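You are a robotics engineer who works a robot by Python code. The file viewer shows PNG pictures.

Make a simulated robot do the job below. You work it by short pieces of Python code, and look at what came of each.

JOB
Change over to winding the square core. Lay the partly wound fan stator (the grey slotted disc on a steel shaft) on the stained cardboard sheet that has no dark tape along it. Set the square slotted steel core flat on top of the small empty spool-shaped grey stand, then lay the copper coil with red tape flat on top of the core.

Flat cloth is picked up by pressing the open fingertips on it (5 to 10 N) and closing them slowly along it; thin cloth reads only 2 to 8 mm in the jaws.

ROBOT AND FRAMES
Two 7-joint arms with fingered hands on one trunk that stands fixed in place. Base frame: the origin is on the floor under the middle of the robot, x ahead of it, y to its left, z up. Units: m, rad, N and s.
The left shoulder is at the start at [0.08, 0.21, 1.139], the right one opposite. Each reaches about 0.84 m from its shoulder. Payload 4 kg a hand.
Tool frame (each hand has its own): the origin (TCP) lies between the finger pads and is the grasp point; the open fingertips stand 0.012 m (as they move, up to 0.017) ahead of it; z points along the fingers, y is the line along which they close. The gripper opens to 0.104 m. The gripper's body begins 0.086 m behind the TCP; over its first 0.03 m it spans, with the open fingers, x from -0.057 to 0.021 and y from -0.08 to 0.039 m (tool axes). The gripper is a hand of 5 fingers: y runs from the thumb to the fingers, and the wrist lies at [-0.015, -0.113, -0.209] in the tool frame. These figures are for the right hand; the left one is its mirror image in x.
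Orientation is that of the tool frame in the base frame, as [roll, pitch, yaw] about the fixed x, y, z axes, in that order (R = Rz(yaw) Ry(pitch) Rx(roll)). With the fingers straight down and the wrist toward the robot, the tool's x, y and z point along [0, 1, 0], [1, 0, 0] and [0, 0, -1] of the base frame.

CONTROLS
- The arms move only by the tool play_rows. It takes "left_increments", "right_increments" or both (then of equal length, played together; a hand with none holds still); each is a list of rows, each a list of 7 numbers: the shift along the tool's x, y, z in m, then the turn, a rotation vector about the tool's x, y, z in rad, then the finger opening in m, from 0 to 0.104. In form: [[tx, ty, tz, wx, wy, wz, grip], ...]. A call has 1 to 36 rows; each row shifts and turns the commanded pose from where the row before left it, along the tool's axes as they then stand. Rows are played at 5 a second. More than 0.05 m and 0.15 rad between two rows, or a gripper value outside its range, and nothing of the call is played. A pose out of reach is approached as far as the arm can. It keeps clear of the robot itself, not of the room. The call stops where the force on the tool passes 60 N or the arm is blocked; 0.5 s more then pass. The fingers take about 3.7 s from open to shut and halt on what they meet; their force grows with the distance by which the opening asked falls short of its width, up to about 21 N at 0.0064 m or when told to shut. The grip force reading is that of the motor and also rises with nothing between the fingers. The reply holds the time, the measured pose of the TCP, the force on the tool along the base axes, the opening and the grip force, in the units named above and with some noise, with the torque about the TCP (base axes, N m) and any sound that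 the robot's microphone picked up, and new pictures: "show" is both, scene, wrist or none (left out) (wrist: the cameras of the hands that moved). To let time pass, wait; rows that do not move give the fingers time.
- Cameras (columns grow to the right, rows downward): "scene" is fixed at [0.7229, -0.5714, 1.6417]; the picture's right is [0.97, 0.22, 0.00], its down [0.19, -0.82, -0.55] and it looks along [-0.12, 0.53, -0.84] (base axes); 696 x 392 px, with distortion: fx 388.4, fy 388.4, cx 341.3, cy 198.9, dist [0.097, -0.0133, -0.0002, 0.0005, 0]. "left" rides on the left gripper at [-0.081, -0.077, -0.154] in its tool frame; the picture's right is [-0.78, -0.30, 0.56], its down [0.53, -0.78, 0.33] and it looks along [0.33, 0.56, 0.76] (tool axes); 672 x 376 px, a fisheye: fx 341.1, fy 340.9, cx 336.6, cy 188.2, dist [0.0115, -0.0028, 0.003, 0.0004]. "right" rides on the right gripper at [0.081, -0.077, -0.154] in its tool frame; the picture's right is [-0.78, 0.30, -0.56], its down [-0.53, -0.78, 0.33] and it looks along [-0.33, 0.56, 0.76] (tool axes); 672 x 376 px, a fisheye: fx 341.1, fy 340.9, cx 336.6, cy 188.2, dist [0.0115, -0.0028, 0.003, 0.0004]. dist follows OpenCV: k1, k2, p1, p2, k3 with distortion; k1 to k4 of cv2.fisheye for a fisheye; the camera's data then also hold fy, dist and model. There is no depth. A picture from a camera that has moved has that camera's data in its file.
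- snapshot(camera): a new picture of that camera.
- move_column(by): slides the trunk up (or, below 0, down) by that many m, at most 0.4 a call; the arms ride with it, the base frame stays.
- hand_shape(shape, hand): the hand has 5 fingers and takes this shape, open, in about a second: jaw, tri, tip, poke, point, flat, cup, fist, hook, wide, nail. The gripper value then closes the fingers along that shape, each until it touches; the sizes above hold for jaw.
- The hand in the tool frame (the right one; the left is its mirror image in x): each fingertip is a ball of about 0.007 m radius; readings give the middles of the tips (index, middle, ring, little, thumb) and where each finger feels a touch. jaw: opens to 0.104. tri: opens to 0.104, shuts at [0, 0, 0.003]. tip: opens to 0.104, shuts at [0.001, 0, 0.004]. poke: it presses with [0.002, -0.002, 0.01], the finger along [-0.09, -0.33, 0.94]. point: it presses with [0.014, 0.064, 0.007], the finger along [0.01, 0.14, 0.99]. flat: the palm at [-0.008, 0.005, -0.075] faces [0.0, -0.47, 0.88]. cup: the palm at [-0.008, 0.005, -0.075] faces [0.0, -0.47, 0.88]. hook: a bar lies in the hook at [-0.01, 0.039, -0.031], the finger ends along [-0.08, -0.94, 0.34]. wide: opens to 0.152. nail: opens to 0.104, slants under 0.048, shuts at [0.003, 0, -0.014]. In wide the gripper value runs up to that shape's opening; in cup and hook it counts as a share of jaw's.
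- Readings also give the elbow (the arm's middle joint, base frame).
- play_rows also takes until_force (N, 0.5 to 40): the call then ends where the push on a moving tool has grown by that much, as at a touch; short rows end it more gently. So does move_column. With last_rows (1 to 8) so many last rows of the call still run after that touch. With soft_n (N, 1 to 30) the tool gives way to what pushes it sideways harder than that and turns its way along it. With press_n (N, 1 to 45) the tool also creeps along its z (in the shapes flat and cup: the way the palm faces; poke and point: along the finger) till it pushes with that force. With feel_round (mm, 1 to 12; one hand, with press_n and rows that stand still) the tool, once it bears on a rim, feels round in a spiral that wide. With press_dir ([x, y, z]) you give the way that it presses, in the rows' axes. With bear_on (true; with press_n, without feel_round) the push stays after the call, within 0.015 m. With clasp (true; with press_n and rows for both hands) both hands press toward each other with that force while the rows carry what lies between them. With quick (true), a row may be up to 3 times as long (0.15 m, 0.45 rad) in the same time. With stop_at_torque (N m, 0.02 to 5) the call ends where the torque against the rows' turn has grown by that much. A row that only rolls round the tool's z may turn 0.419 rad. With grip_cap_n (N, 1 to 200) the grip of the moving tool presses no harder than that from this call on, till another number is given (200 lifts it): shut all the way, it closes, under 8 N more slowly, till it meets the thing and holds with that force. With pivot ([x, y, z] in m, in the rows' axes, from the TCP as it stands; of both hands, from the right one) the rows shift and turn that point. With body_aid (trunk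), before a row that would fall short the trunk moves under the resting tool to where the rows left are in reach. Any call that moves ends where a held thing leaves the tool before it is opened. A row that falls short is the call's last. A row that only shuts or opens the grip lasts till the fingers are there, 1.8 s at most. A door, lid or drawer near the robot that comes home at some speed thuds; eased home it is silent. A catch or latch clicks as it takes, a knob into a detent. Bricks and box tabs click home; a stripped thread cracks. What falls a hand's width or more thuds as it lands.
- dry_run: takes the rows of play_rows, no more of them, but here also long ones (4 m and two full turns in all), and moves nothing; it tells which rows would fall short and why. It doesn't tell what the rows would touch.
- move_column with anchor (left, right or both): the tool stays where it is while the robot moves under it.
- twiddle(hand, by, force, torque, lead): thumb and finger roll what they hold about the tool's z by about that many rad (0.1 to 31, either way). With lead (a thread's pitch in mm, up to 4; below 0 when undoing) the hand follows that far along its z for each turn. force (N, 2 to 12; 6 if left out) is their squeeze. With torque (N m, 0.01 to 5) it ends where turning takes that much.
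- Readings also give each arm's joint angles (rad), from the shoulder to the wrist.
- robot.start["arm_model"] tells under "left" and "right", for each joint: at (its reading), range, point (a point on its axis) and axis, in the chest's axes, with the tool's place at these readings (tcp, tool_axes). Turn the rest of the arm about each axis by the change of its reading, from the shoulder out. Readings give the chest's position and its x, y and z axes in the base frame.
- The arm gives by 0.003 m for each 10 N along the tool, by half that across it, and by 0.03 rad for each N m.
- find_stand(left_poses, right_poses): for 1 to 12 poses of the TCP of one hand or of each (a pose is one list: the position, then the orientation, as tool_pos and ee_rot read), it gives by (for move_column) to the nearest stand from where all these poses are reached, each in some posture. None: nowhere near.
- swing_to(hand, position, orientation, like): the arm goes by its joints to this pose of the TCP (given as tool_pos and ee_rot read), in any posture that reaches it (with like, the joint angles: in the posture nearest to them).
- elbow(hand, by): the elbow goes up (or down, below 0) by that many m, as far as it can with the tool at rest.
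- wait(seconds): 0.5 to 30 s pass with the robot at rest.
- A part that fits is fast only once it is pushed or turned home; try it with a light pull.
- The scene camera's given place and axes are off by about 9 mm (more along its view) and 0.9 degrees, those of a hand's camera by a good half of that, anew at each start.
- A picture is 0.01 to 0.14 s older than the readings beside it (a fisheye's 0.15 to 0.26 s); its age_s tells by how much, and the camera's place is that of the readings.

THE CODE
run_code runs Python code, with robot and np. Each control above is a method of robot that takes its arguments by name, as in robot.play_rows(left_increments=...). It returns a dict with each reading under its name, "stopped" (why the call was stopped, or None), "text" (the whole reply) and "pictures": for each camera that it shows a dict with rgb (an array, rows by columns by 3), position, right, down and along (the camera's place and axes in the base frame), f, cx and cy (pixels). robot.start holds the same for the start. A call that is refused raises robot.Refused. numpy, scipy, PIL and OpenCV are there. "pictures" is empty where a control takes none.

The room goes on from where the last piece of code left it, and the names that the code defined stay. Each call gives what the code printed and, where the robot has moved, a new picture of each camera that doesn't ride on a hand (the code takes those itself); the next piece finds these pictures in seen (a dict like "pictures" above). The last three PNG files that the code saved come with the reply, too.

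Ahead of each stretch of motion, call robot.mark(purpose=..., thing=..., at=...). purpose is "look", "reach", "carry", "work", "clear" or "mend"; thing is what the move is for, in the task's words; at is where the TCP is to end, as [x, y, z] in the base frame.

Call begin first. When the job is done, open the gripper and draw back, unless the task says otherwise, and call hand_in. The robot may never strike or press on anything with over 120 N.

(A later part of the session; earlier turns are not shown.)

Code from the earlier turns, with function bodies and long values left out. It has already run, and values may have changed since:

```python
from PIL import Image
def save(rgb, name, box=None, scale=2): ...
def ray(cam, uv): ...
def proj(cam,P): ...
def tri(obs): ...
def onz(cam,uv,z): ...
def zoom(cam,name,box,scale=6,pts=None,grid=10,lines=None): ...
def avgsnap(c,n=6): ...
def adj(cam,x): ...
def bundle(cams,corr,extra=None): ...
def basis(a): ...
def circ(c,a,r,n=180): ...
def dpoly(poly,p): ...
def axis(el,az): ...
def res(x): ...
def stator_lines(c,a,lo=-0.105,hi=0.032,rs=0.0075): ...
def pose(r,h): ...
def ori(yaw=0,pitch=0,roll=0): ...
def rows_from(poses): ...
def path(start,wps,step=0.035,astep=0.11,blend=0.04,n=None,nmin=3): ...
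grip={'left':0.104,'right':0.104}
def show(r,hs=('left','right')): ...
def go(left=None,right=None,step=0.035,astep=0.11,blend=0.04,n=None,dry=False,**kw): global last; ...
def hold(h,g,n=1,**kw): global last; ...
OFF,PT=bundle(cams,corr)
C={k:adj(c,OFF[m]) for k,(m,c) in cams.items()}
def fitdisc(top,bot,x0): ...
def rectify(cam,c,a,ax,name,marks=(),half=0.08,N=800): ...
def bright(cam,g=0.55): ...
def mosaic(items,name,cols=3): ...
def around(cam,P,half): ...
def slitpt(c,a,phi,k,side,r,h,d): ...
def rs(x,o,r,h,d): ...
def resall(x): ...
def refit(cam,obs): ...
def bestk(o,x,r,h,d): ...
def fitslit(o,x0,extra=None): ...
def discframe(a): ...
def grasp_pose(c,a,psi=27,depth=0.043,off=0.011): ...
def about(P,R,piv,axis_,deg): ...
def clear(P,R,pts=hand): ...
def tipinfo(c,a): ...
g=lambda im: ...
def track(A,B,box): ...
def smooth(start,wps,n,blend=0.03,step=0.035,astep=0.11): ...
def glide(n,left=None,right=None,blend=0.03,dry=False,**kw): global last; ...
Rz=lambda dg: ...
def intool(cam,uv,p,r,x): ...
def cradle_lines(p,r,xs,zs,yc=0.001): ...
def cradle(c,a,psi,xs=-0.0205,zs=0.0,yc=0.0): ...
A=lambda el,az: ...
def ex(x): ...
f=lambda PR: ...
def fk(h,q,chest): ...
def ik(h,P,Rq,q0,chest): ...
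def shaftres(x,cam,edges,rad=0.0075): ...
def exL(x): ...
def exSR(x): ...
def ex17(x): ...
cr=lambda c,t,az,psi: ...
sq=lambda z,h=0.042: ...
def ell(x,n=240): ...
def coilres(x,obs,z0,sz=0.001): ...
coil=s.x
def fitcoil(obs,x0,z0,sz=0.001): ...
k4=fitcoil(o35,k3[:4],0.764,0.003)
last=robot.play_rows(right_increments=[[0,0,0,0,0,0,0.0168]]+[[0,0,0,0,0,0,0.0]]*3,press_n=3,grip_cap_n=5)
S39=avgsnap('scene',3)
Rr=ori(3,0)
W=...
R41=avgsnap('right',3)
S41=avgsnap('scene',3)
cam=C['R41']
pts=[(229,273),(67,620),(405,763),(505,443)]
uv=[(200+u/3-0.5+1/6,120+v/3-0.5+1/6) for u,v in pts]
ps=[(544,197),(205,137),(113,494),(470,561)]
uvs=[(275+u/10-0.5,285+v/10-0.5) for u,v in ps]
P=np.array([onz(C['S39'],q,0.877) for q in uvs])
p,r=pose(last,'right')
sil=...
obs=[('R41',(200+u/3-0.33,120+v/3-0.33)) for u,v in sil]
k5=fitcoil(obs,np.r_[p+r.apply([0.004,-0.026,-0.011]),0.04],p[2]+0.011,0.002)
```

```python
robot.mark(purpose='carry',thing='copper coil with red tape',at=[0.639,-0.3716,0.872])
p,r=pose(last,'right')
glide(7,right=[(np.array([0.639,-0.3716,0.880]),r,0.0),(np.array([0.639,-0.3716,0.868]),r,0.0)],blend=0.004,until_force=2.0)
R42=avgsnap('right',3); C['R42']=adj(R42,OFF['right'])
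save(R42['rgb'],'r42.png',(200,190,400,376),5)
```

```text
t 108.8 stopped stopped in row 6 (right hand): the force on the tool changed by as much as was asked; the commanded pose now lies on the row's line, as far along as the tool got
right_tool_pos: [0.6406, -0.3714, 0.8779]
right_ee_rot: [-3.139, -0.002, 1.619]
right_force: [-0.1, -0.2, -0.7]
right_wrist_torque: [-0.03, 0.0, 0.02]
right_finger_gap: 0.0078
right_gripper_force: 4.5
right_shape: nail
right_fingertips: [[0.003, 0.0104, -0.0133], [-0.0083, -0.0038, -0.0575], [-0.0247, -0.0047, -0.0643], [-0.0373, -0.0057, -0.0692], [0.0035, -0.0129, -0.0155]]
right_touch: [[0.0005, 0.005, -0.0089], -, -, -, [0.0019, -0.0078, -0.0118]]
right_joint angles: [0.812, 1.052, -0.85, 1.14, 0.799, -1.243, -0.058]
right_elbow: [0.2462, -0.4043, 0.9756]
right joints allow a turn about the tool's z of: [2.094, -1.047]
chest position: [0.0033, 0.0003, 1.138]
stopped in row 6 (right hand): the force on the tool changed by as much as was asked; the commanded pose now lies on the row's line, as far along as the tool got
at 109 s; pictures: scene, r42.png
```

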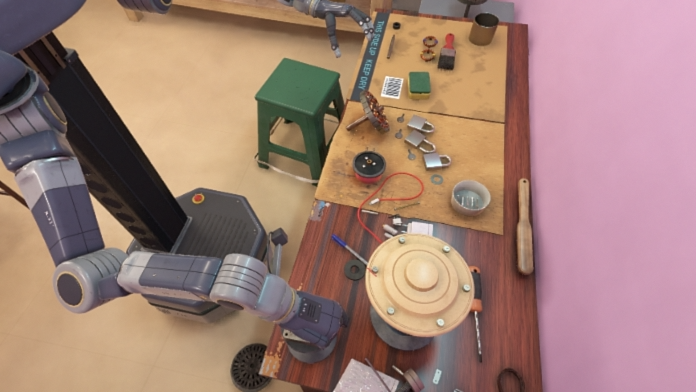

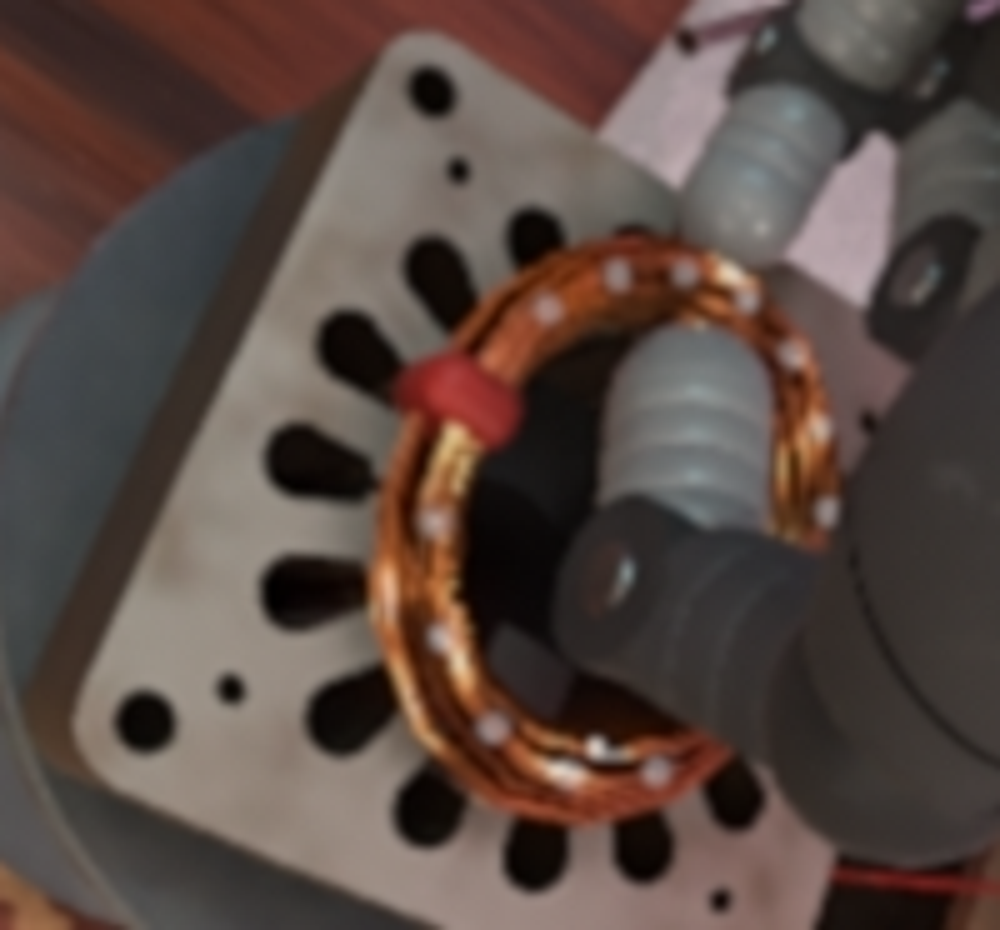

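```python
cam=C['R42']
pts=[(432,91),(145,721),(458,170),(231,689),(721,900)]
uv=[(200+u/5-0.5,190+v/5-0.5) for u,v in pts]
pts1=[(382,106),(113,686),(406,180),(191,657),(650,860)]
uv1=[(200+u/5-0.5,190+v/5-0.5) for u,v in pts1]
P1=np.array([onz(C['R41'],q,0.878) for q in uv1]); s1=np.sqrt(((P1-P1.mean(0))**2).sum())
for z in (0.875,0.878,0.881,0.884):
    P=np.array([onz(cam,q,z) for q in uv])
    print(z,(P.mean(0)-P1.mean(0)).round(4),np.sqrt(((P-P.mean(0))**2).sum())/s1)
p,r=pose(last,'right')
obs=[('R42',(200+u/3-0.33,120+v/3-0.33)) for u,v in sil]
k6=fitcoil(obs,np.r_[p+r.apply([0.004,-0.026,-0.011]),0.04],p[2]+0.010,0.002)
print(last['text'])
```

```text
0.875 [ 0.0011 -0.0015 -0.003 ] 1.0268316906729642
0.878 [ 0.0002 -0.0004  0.    ] 1.0067504693220177
0.881 [-0.0007  0.0008  0.003 ] 0.9866692479710698
0.884 [-0.0016  0.0019  0.006 ] 0.9665880266201222
[ 0.6131 -0.3686  0.8862 -0.0862] -4.9 6.3
time_s: 108.8
left_tool_pos: [0.5394, 0.3696, 0.9589]
left_ee_rot: [2.495, 0.568, 1.441]
left_force: [0.3, -0.5, -0.2]
left_wrist_torque: [0.0, 0.0, 0.02]
left_finger_gap: 0.0862
left_gripper_force: 0.2
left_shape: jaw
left_fingertips: [[-0.0057, 0.0482, 0.0037], [0.0105, 0.049, 0.0038], [0.0283, 0.0499, -0.0004], [0.0431, 0.0517, -0.0159], [0.0006, -0.05, 0.003]]
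left_joint angles: [1.621, 1.484, -1.873, 1.681, 0.148, 0.195, 1.831]
left_elbow: [0.0471, 0.5064, 1.1157]
right_tool_pos: [0.6406, -0.3714, 0.8779]
right_ee_rot: [-3.139, -0.002, 1.619]
right_force: [-0.1, -0.2, -0.7]
right_wrist_torque: [-0.03, 0.0, 0.02]
right_finger_gap: 0.0078
right_gripper_force: 4.5
right_shape: nail
right_fingertips: [[0.003, 0.0104, -0.0133], [-0.0083, -0.0038, -0.0575], [-0.0247, -0.0047, -0.0643], [-0.0373, -0.0057, -0.0692], [0.0035, -0.0129, -0.0155]]
right_touch: [[0.0005, 0.005, -0.0089], -, -, -, [0.0019, -0.0078, -0.0118]]
right_joint angles: [0.812, 1.052, -0.85, 1.14, 0.799, -1.243, -0.058]
right_elbow: [0.2462, -0.4043, 0.9756]
right joints allow a turn about the tool's z of: [2.094, -1.047]
trunk travel left (down, up): [-0.513, 0.327]
chest position: [0.0033, 0.0003, 1.138]
chest axes: [[1.0, 0.0, -0.0024], [0.0, 1.0, -0.0003], [0.0024, 0.0003, 1.0]]
stopped in row 6 (right hand): the force on the tool changed by as much as was asked; the commanded pose now lies on the row's line, as far along as the tool got
at 109 s; pictures: none, as the robot has not moved
```

```python
p,r=pose(last,'right')
glide(5,right=[(p+[-0.0008,0,-0.008],r,0.0)],until_force=3.0)
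R43=avgsnap('right',3); C['R43']=adj(R43,OFF['right'])
save(R43['rgb'],'r43.png',(200,190,400,376),5)
```

```text
t 109.9 stopped stopped in row 3 (right hand): the force on the tool changed by as much as was asked; the commanded pose now lies on the row's line, as far along as the tool got
right_tool_pos: [0.6379, -0.3711, 0.8764]
right_ee_rot: [-3.139, -0.002, 1.619]
right_force: [0.5, 0.1, 0.4]
right_wrist_torque: [-0.04, 0.0, 0.0]
right_finger_gap: 0.0078
right_gripper_force: 4.9
right_shape: nail
right_fingertips: [[0.003, 0.0104, -0.0133], [-0.0083, -0.0038, -0.0575], [-0.0247, -0.0047, -0.0643], [-0.0373, -0.0057, -0.0692], [0.0035, -0.0129, -0.0155]]
right_touch: [[-0.0003, 0.0056, -0.0091], -, -, -, [0.0016, -0.0079, -0.0122]]
right_joint angles: [0.813, 1.051, -0.848, 1.141, 0.799, -1.244, -0.059]
right_elbow: [0.2462, -0.4043, 0.9756]
right joints allow a turn about the tool's z of: [2.094, -1.047]
chest position: [0.0033, 0.0002, 1.138]
stopped in row 3 (right hand): the force on the tool changed by as much as was asked; the commanded pose now lies on the row's line, as far along as the tool got
at 110 s; pictures: scene, r43.png
```

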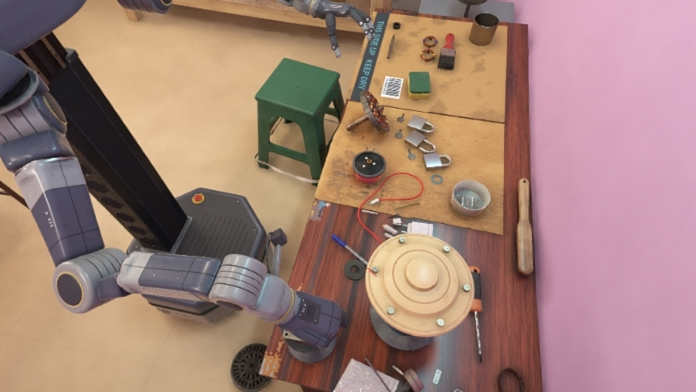

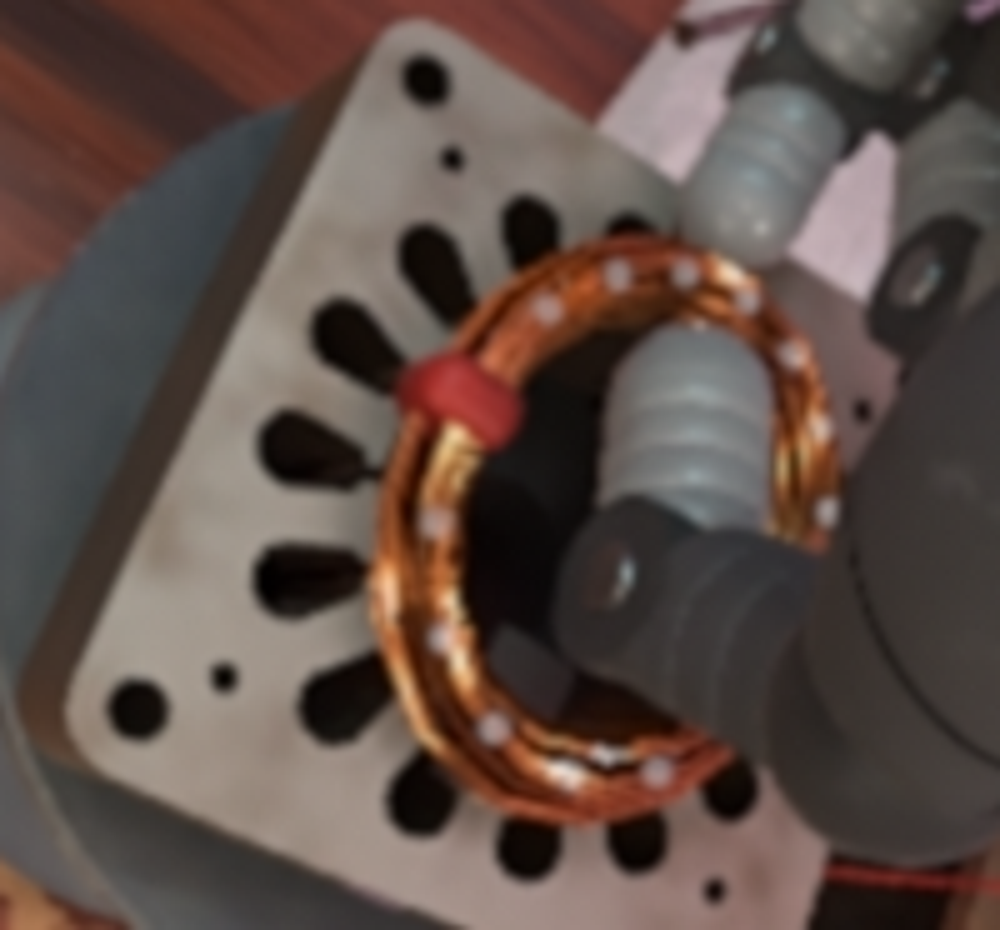

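```python
robot.mark(purpose='clear',thing='copper coil with red tape',at=[0.50,-0.36,1.0])
last=robot.play_rows(right_increments=[[0,0,0,0,0,0,0.017],[0,-0.0005,-0.001,0,0,0,0.017]]); grip['right']=0.017
show(last,('right',))
R44=avgsnap('right',3); C['R44']=adj(R44,OFF['right'])
save(R44['rgb'],'r44.png',(200,190,400,376),5)
```

```text
t 111.1 stopped None
right_tool_pos: [0.638, -0.3711, 0.8765]
right_ee_rot: [-3.139, -0.002, 1.619]
right_force: [0.2, -0.8, 0.2]
right_wrist_torque: [0.01, 0.0, 0.0]
right_finger_gap: 0.0182
right_gripper_force: 0.2
right_shape: nail
right_fingertips: [[0.0036, 0.0147, -0.0127], [-0.0083, -0.0038, -0.0575], [-0.0247, -0.0047, -0.0643], [-0.0373, -0.0057, -0.0692], [0.0037, -0.0187, -0.0146]]
right_touch: [-, -, -, -, [-0.0034, -0.048, -0.0161]]
right_joint angles: [0.813, 1.052, -0.848, 1.14, 0.799, -1.244, -0.059]
right_elbow: [0.2462, -0.4043, 0.9756]
right joints allow a turn about the tool's z of: [2.094, -1.047]
chest position: [0.0033, 0.0002, 1.138]
at 111 s; pictures: scene, r44.png
```

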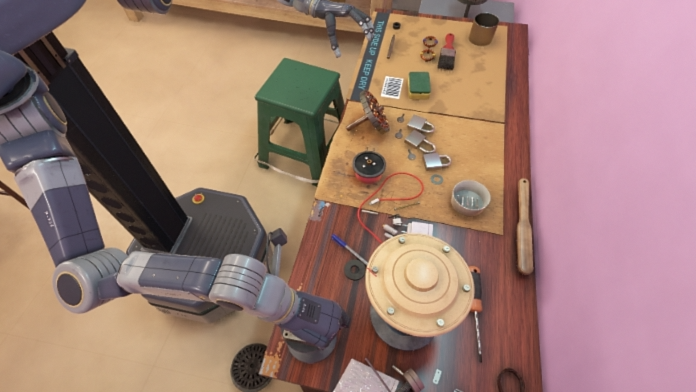

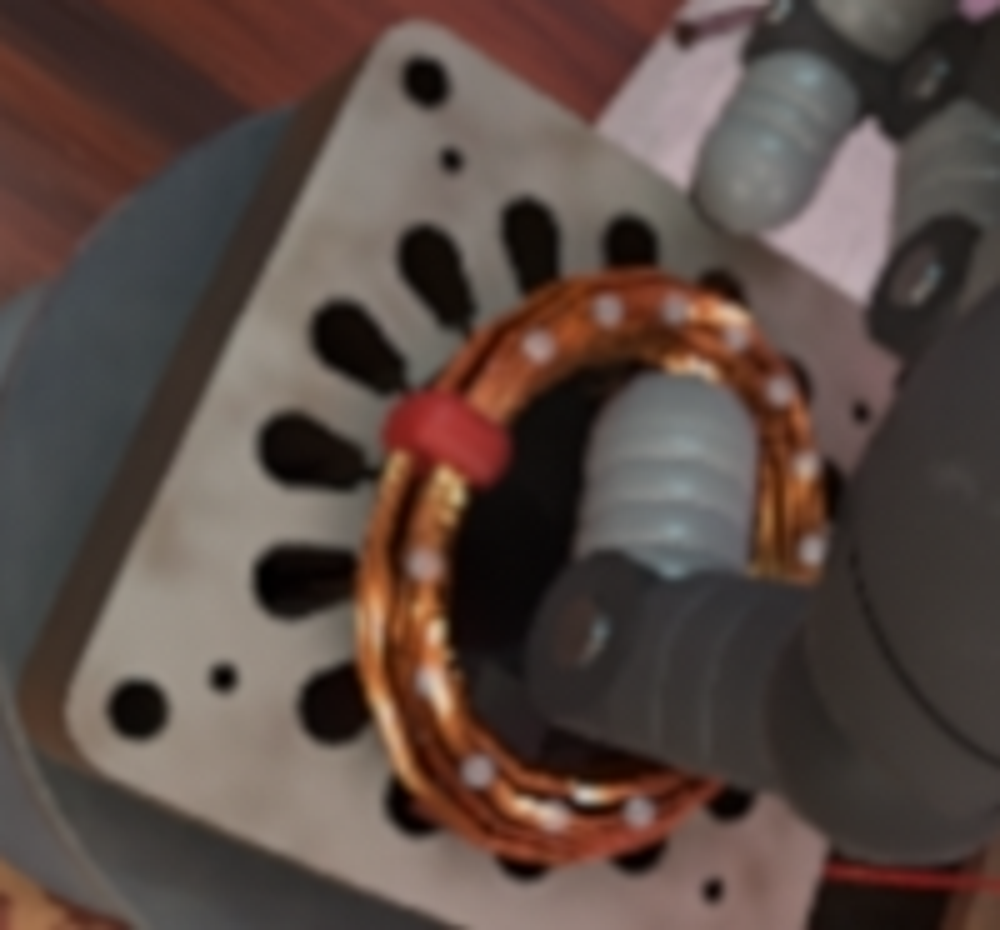

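```python
cam=C['R44']; p,r=pose(last,'right')
f=lambda L:[(200+u/5-0.5,190+v/5-0.5) for u,v in L]
d0=f([(546,310),(618,273),(684,275),(792,355),(435,523),(493,729),(655,772)])
d1=f([(538,347),(607,311),(673,311),(779,391),(423,565),(478,771),(638,813)])
A=np.array([onz(C['R43'],q,0.889) for q in d0]); B=np.array([onz(cam,q,0.889) for q in d1]); print((B-A).round(4))
sil2=[(640,266),(560,279),(480,335),(375,500),(357,600),(365,700),(410,795),(490,850),(560,862),(640,848),(760,315),(810,400),(826,500)]
k7=fitcoil([('R44',q) for q in f(sil2)],k6[:4],0.8845,0.001)
H=np.array([onz(cam,q,0.8795) for q in f([(451,160),(224,678),(713,890),(861,411)])]); print(H.mean(0),k7[:3]-H.mean(0),[np.linalg.norm(H[i]-H[(i+1)%4]).round(4) for i in range(4)])
zoom(cam,'z44.png',(200,190,400,376),5,lines=[ell(k7),circ(H.mean(0),np.array([0,0,1.]),0.022)],grid=0)
```

```text
[[-0.0035 -0.0009  0.    ]
 [-0.004  -0.0006  0.    ]
 [-0.0039 -0.0005  0.    ]
 [-0.0042 -0.0001  0.    ]
 [-0.0038 -0.0007  0.    ]
 [-0.004  -0.0004  0.    ]
 [-0.0042 -0.      0.    ]]
[ 0.6086 -0.3702  0.8855 -0.0451] -2.6 7.9
[ 0.61122788 -0.36902519  0.8795    ] [-0.00265518 -0.00117493  0.00604857] [np.float64(0.0567), np.float64(0.0565), np.float64(0.0569), np.float64(0.0566)]
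at 111 s; pictures: z44.png
```

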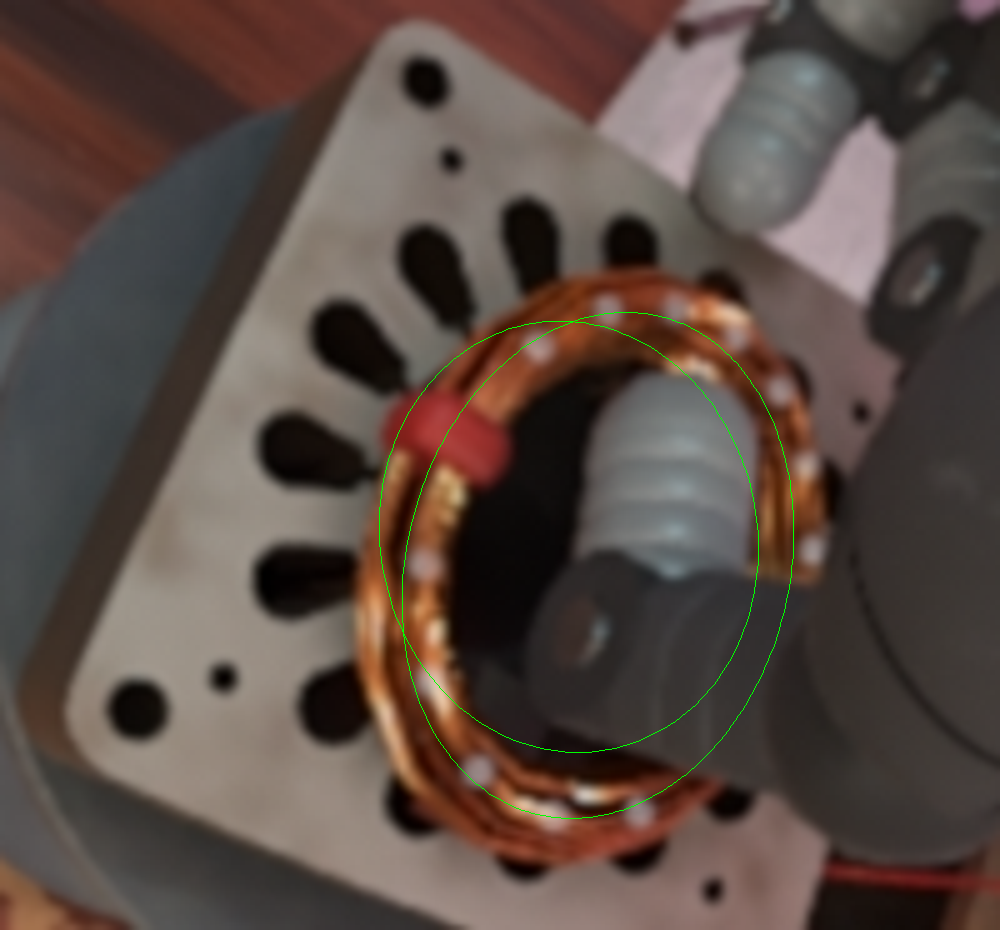

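```python
p,r=pose(last,'right')
glide(6,right=[(p+[0.0008,0,0.006],r,0.017),(p+[0.0005,0,0.028],r,0.017)],blend=0.003)
R45=avgsnap('right',3); C['R45']=adj(R45,OFF['right'])
save(R45['rgb'],'r45.png',(180,170,400,376),4)
```

```text
t 112.9 stopped None
right_tool_pos: [0.639, -0.371, 0.9046]
right_ee_rot: [3.139, -0.004, 1.622]
right_force: [-0.2, 0.2, -0.1]
right_wrist_torque: [0.01, 0.0, -0.02]
right_finger_gap: 0.0178
right_gripper_force: 0.1
right_shape: nail
right_fingertips: [[0.0028, 0.0164, -0.0137], [-0.009, -0.0036, -0.047], [-0.0248, -0.0079, -0.0564], [-0.0355, -0.0087, -0.0617], [0.0025, -0.0169, -0.0152]]
right_joint angles: [0.805, 1.1, -0.824, 1.157, 0.813, -1.304, -0.044]
right_elbow: [0.2501, -0.4074, 0.9912]
right joints allow a turn about the tool's z of: [2.094, -1.047]
chest position: [0.0033, 0.0003, 1.138]
at 113 s; pictures: scene, r45.png
```

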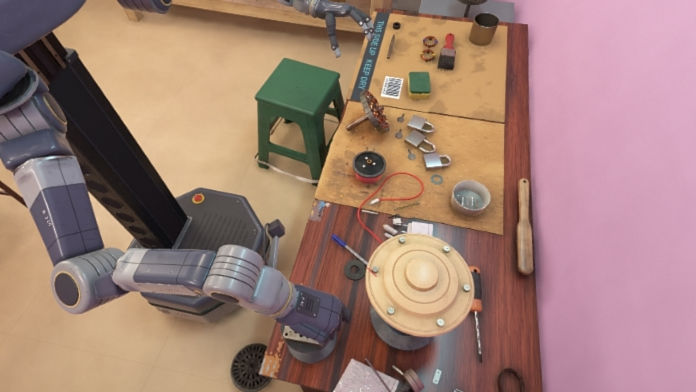

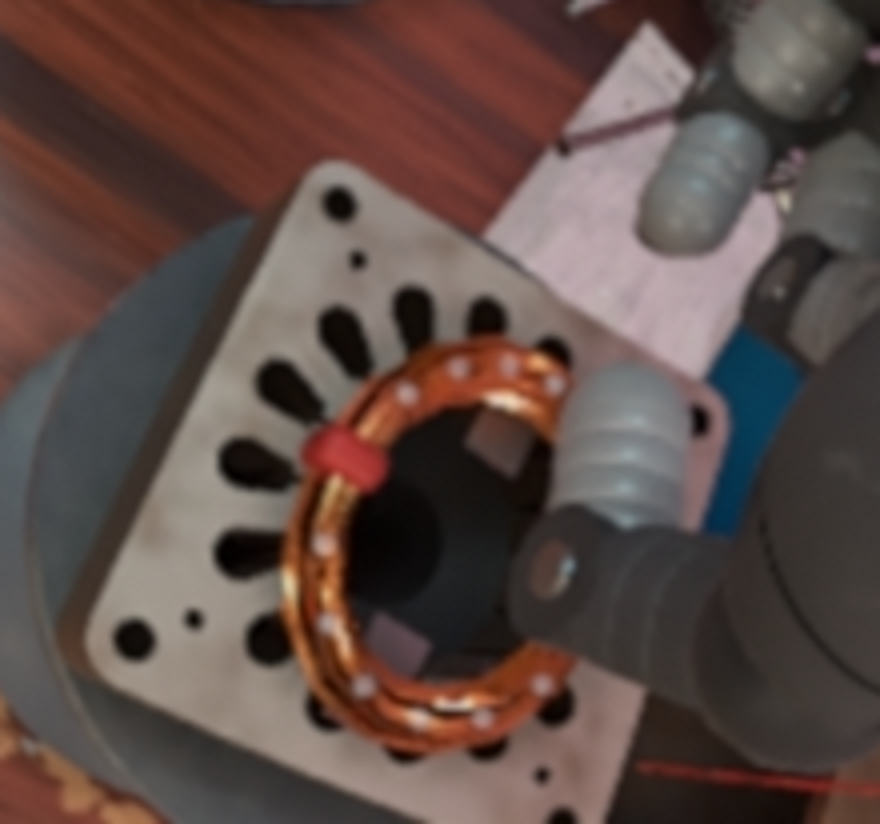

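```python
robot.mark(purpose='clear',thing='copper coil with red tape',at=[0.51,-0.36,1.0])
p,r=pose(last,'right')
W=[(np.array([0.615,-0.37,0.955]),r,0.03),(np.array([0.51,-0.36,1.0]),r,0.075)]
glide(10,right=W,dry=True)
```

```text
{'right_increments': (np.float64(0.025), np.float64(0.0))} every row is in reach
right fingertips at the last pose, as now bent (base frame): [[0.526, -0.358, 1.013], [0.506, -0.371, 1.047], [0.504, -0.387, 1.056], [0.502, -0.398, 1.062], [0.493, -0.359, 1.015]]
at 113 s; pictures: scene
```

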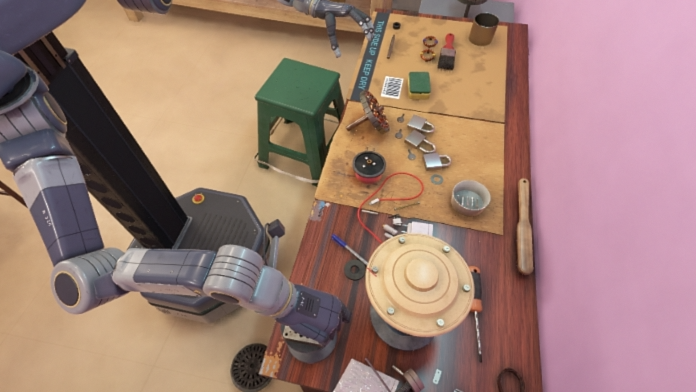

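```python
glide(10,right=W)
S46=avgsnap('scene',4); C['S46']=adj(S46,OFF['scene'])
R46=avgsnap('right',3); C['R46']=adj(R46,OFF['right'])
a=Image.fromarray(S46['rgb']).crop((260,270,360,370)).resize((700,700),Image.BICUBIC)
b=Image.fromarray(S46['rgb']).crop((310,60,430,180)).resize((700,700),Image.BICUBIC)
im=Image.new('RGB',(1400,700)); im.paste(a,(0,0)); im.paste(b,(700,0)); im.save('s46.png')
save(R46['rgb'],'r46.png',(0,0,672,376),2)
s0=robot.start['pictures']['scene']['rgb']
a=Image.fromarray(s0).crop((240,0,560,392)).resize((800,980),Image.BICUBIC)
b=Image.fromarray(S46['rgb']).crop((240,0,560,392)).resize((800,980),Image.BICUBIC)
im=Image.new('RGB',(1600,980)); im.paste(a,(0,0)); im.paste(b,(800,0)); im.save('cmp.png')
```

```text
t 115.5 stopped None
right_tool_pos: [0.5111, -0.3611, 0.9993]
right_ee_rot: [3.14, -0.005, 1.62]
right_force: [0.6, 0.5, 0.4]
right_wrist_torque: [0.02, 0.0, 0.01]
right_finger_gap: 0.0769
right_gripper_force: 0.0
right_shape: nail
right_fingertips: [[0.0, 0.0451, 0.0043], [-0.009, -0.0036, -0.047], [-0.0248, -0.0079, -0.0564], [-0.0355, -0.0087, -0.0617], [0.0009, -0.0459, 0.0028]]
right_joint angles: [1.04, 1.1, -0.737, 1.696, 0.927, -1.719, 0.115]
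right_elbow: [0.201, -0.4411, 0.9917]
right joints allow a turn about the tool's z of: [1.571, -1.92]
chest position: [0.003, 0.0002, 1.1379]
at 116 s; pictures: scene, s46.png, r46.png, cmp.png
```

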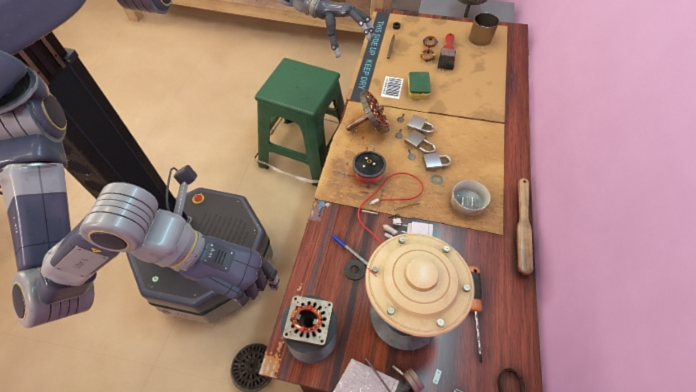

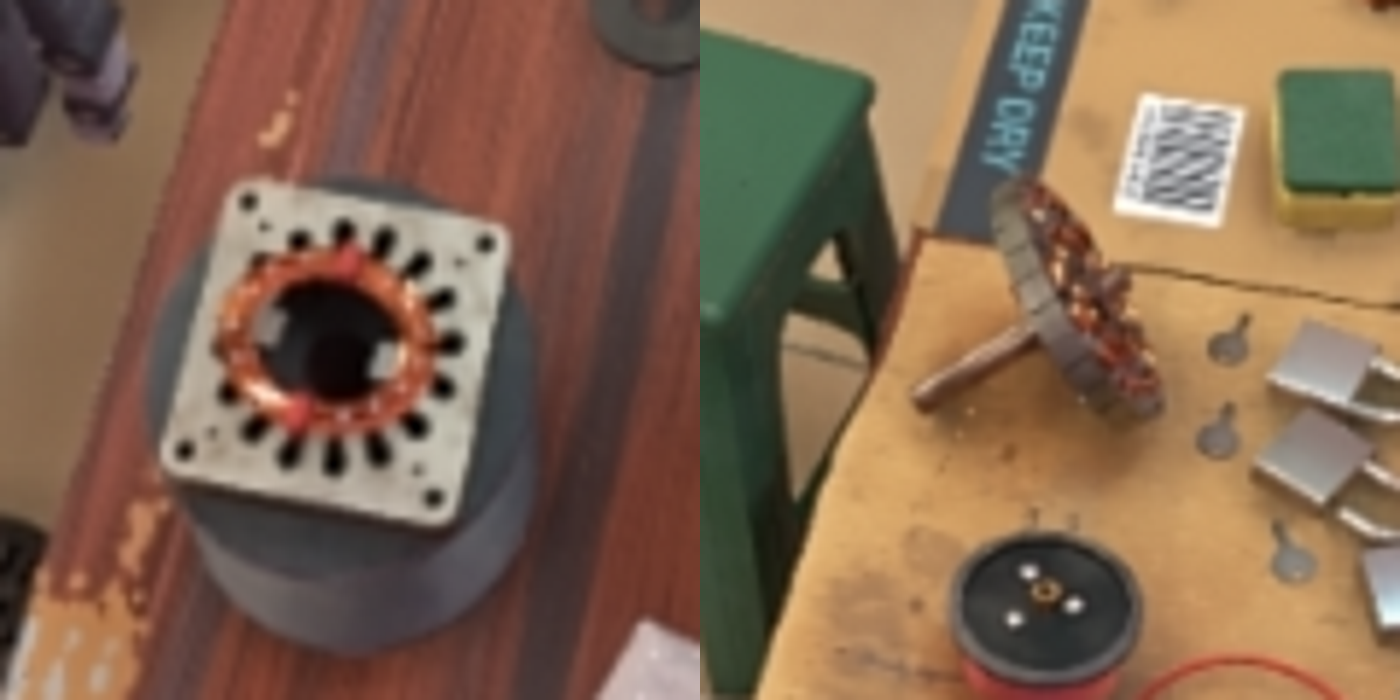

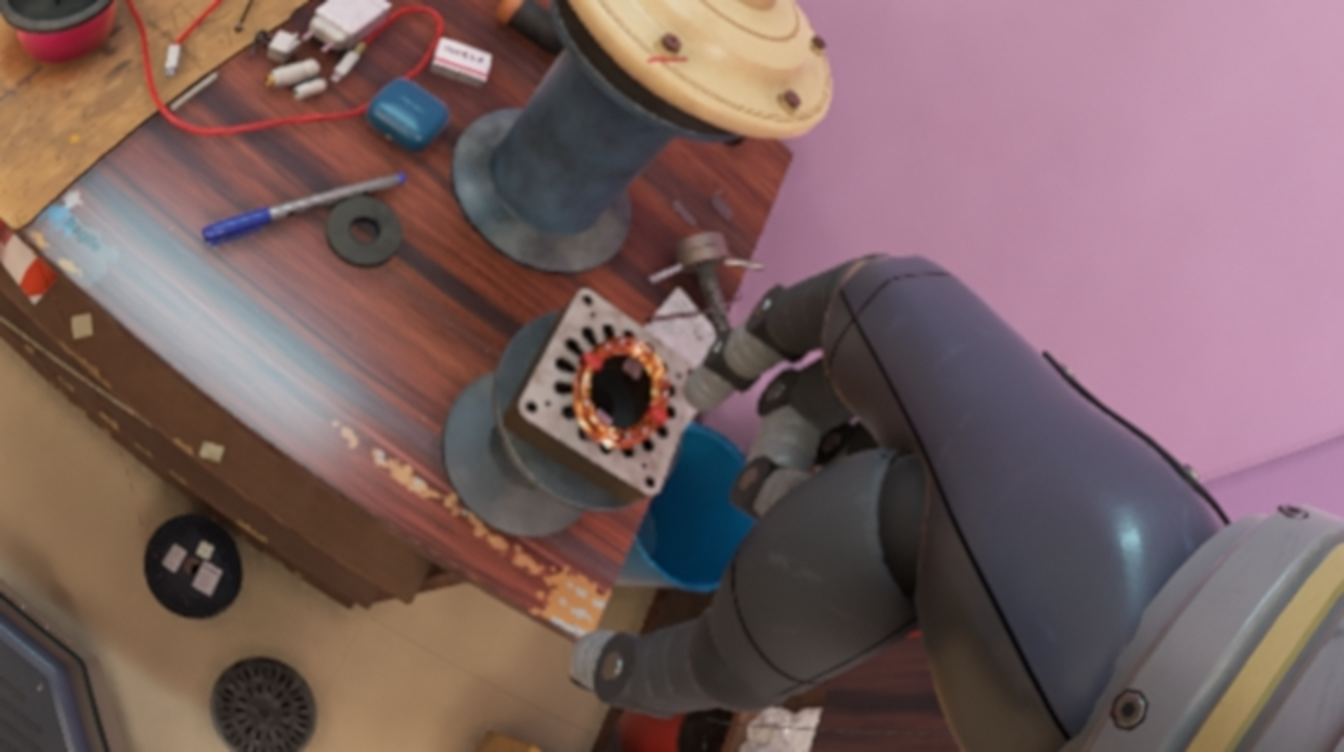

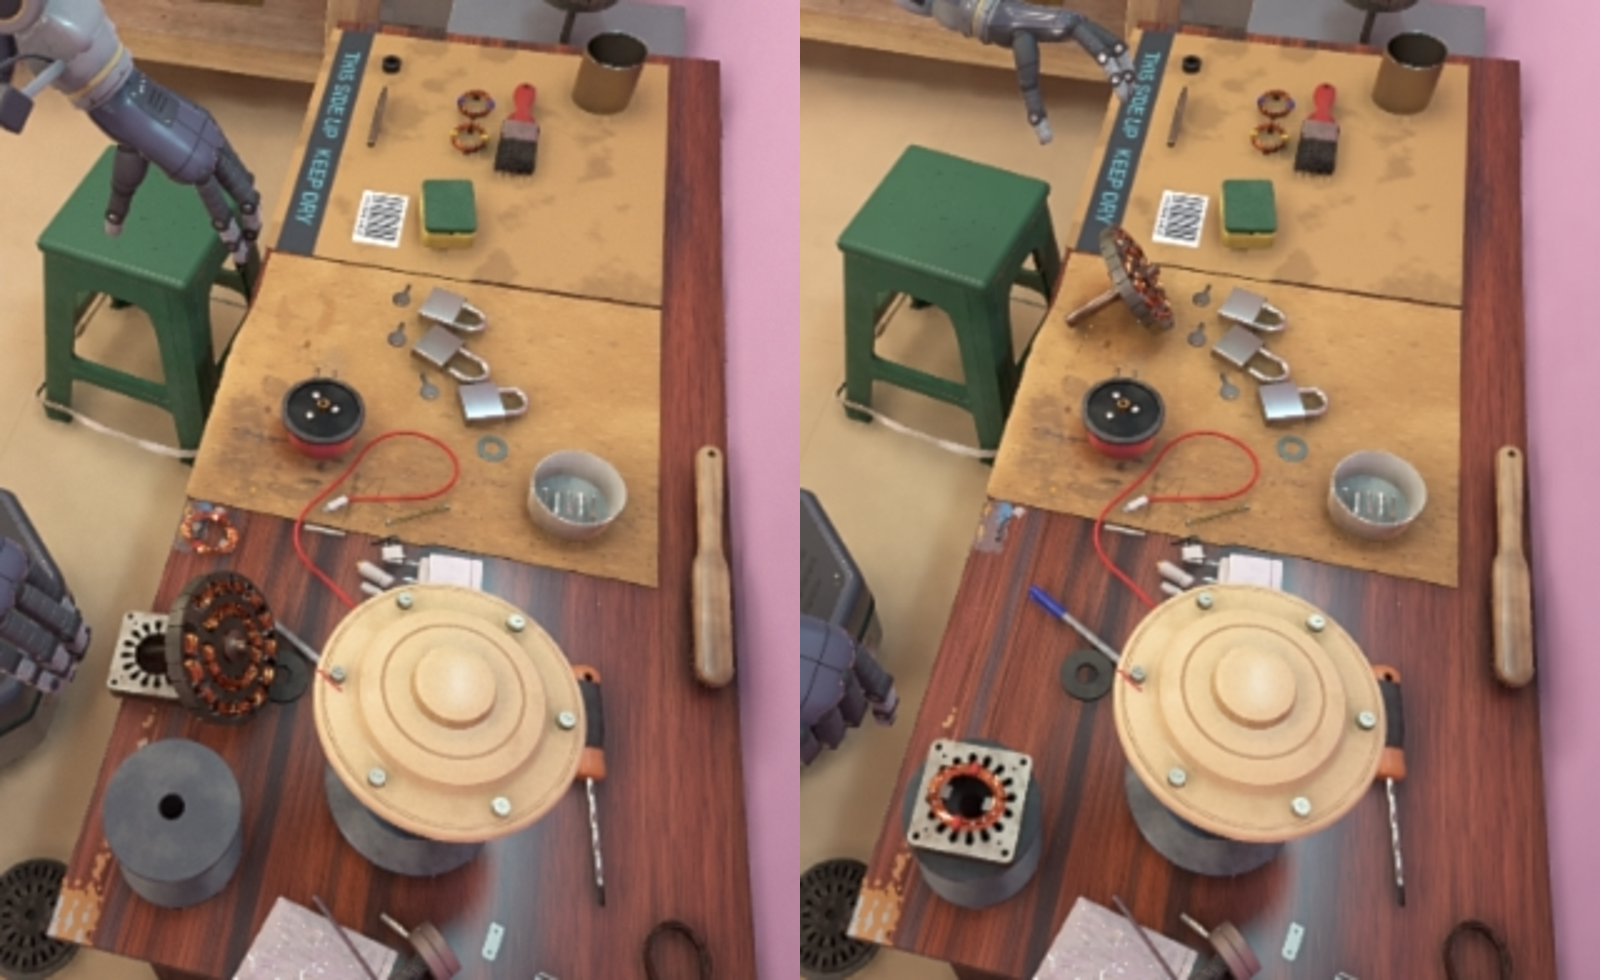

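```python
print('stator shift px',track(S39['rgb'],S46['rgb'],(345,88,392,135)))
print('core shift px',track(S39['rgb'],S46['rgb'],(316,335,330,348)))
# the two red tapes, scene + hand camera
for s,h in (((349,257),(592,360)),((297,412),(659,414))):
    a=(260+s[0]/7-0.5,270+s[1]/7-0.5); b=(h[0]/2-0.5,h[1]/2-0.5)
    zs=np.arange(0.87,0.90,0.0005); d=[np.linalg.norm(onz(C['S46'],a,z)-onz(C['R46'],b,z)) for z in zs]
    i=int(np.argmin(d)); print(onz(C['S46'],a,zs[i]).round(4),round(d[i],4))
```

```text
stator shift px [-0.  0.]
core shift px [-0.04 -0.03]
[ 0.6109 -0.3479  0.8875] 0.0008
[ 0.6086 -0.3908  0.887 ] 0.0013
at 116 s; pictures: none, as the robot has not moved
```

Request:
hand_in()

```text
Handed in.
```

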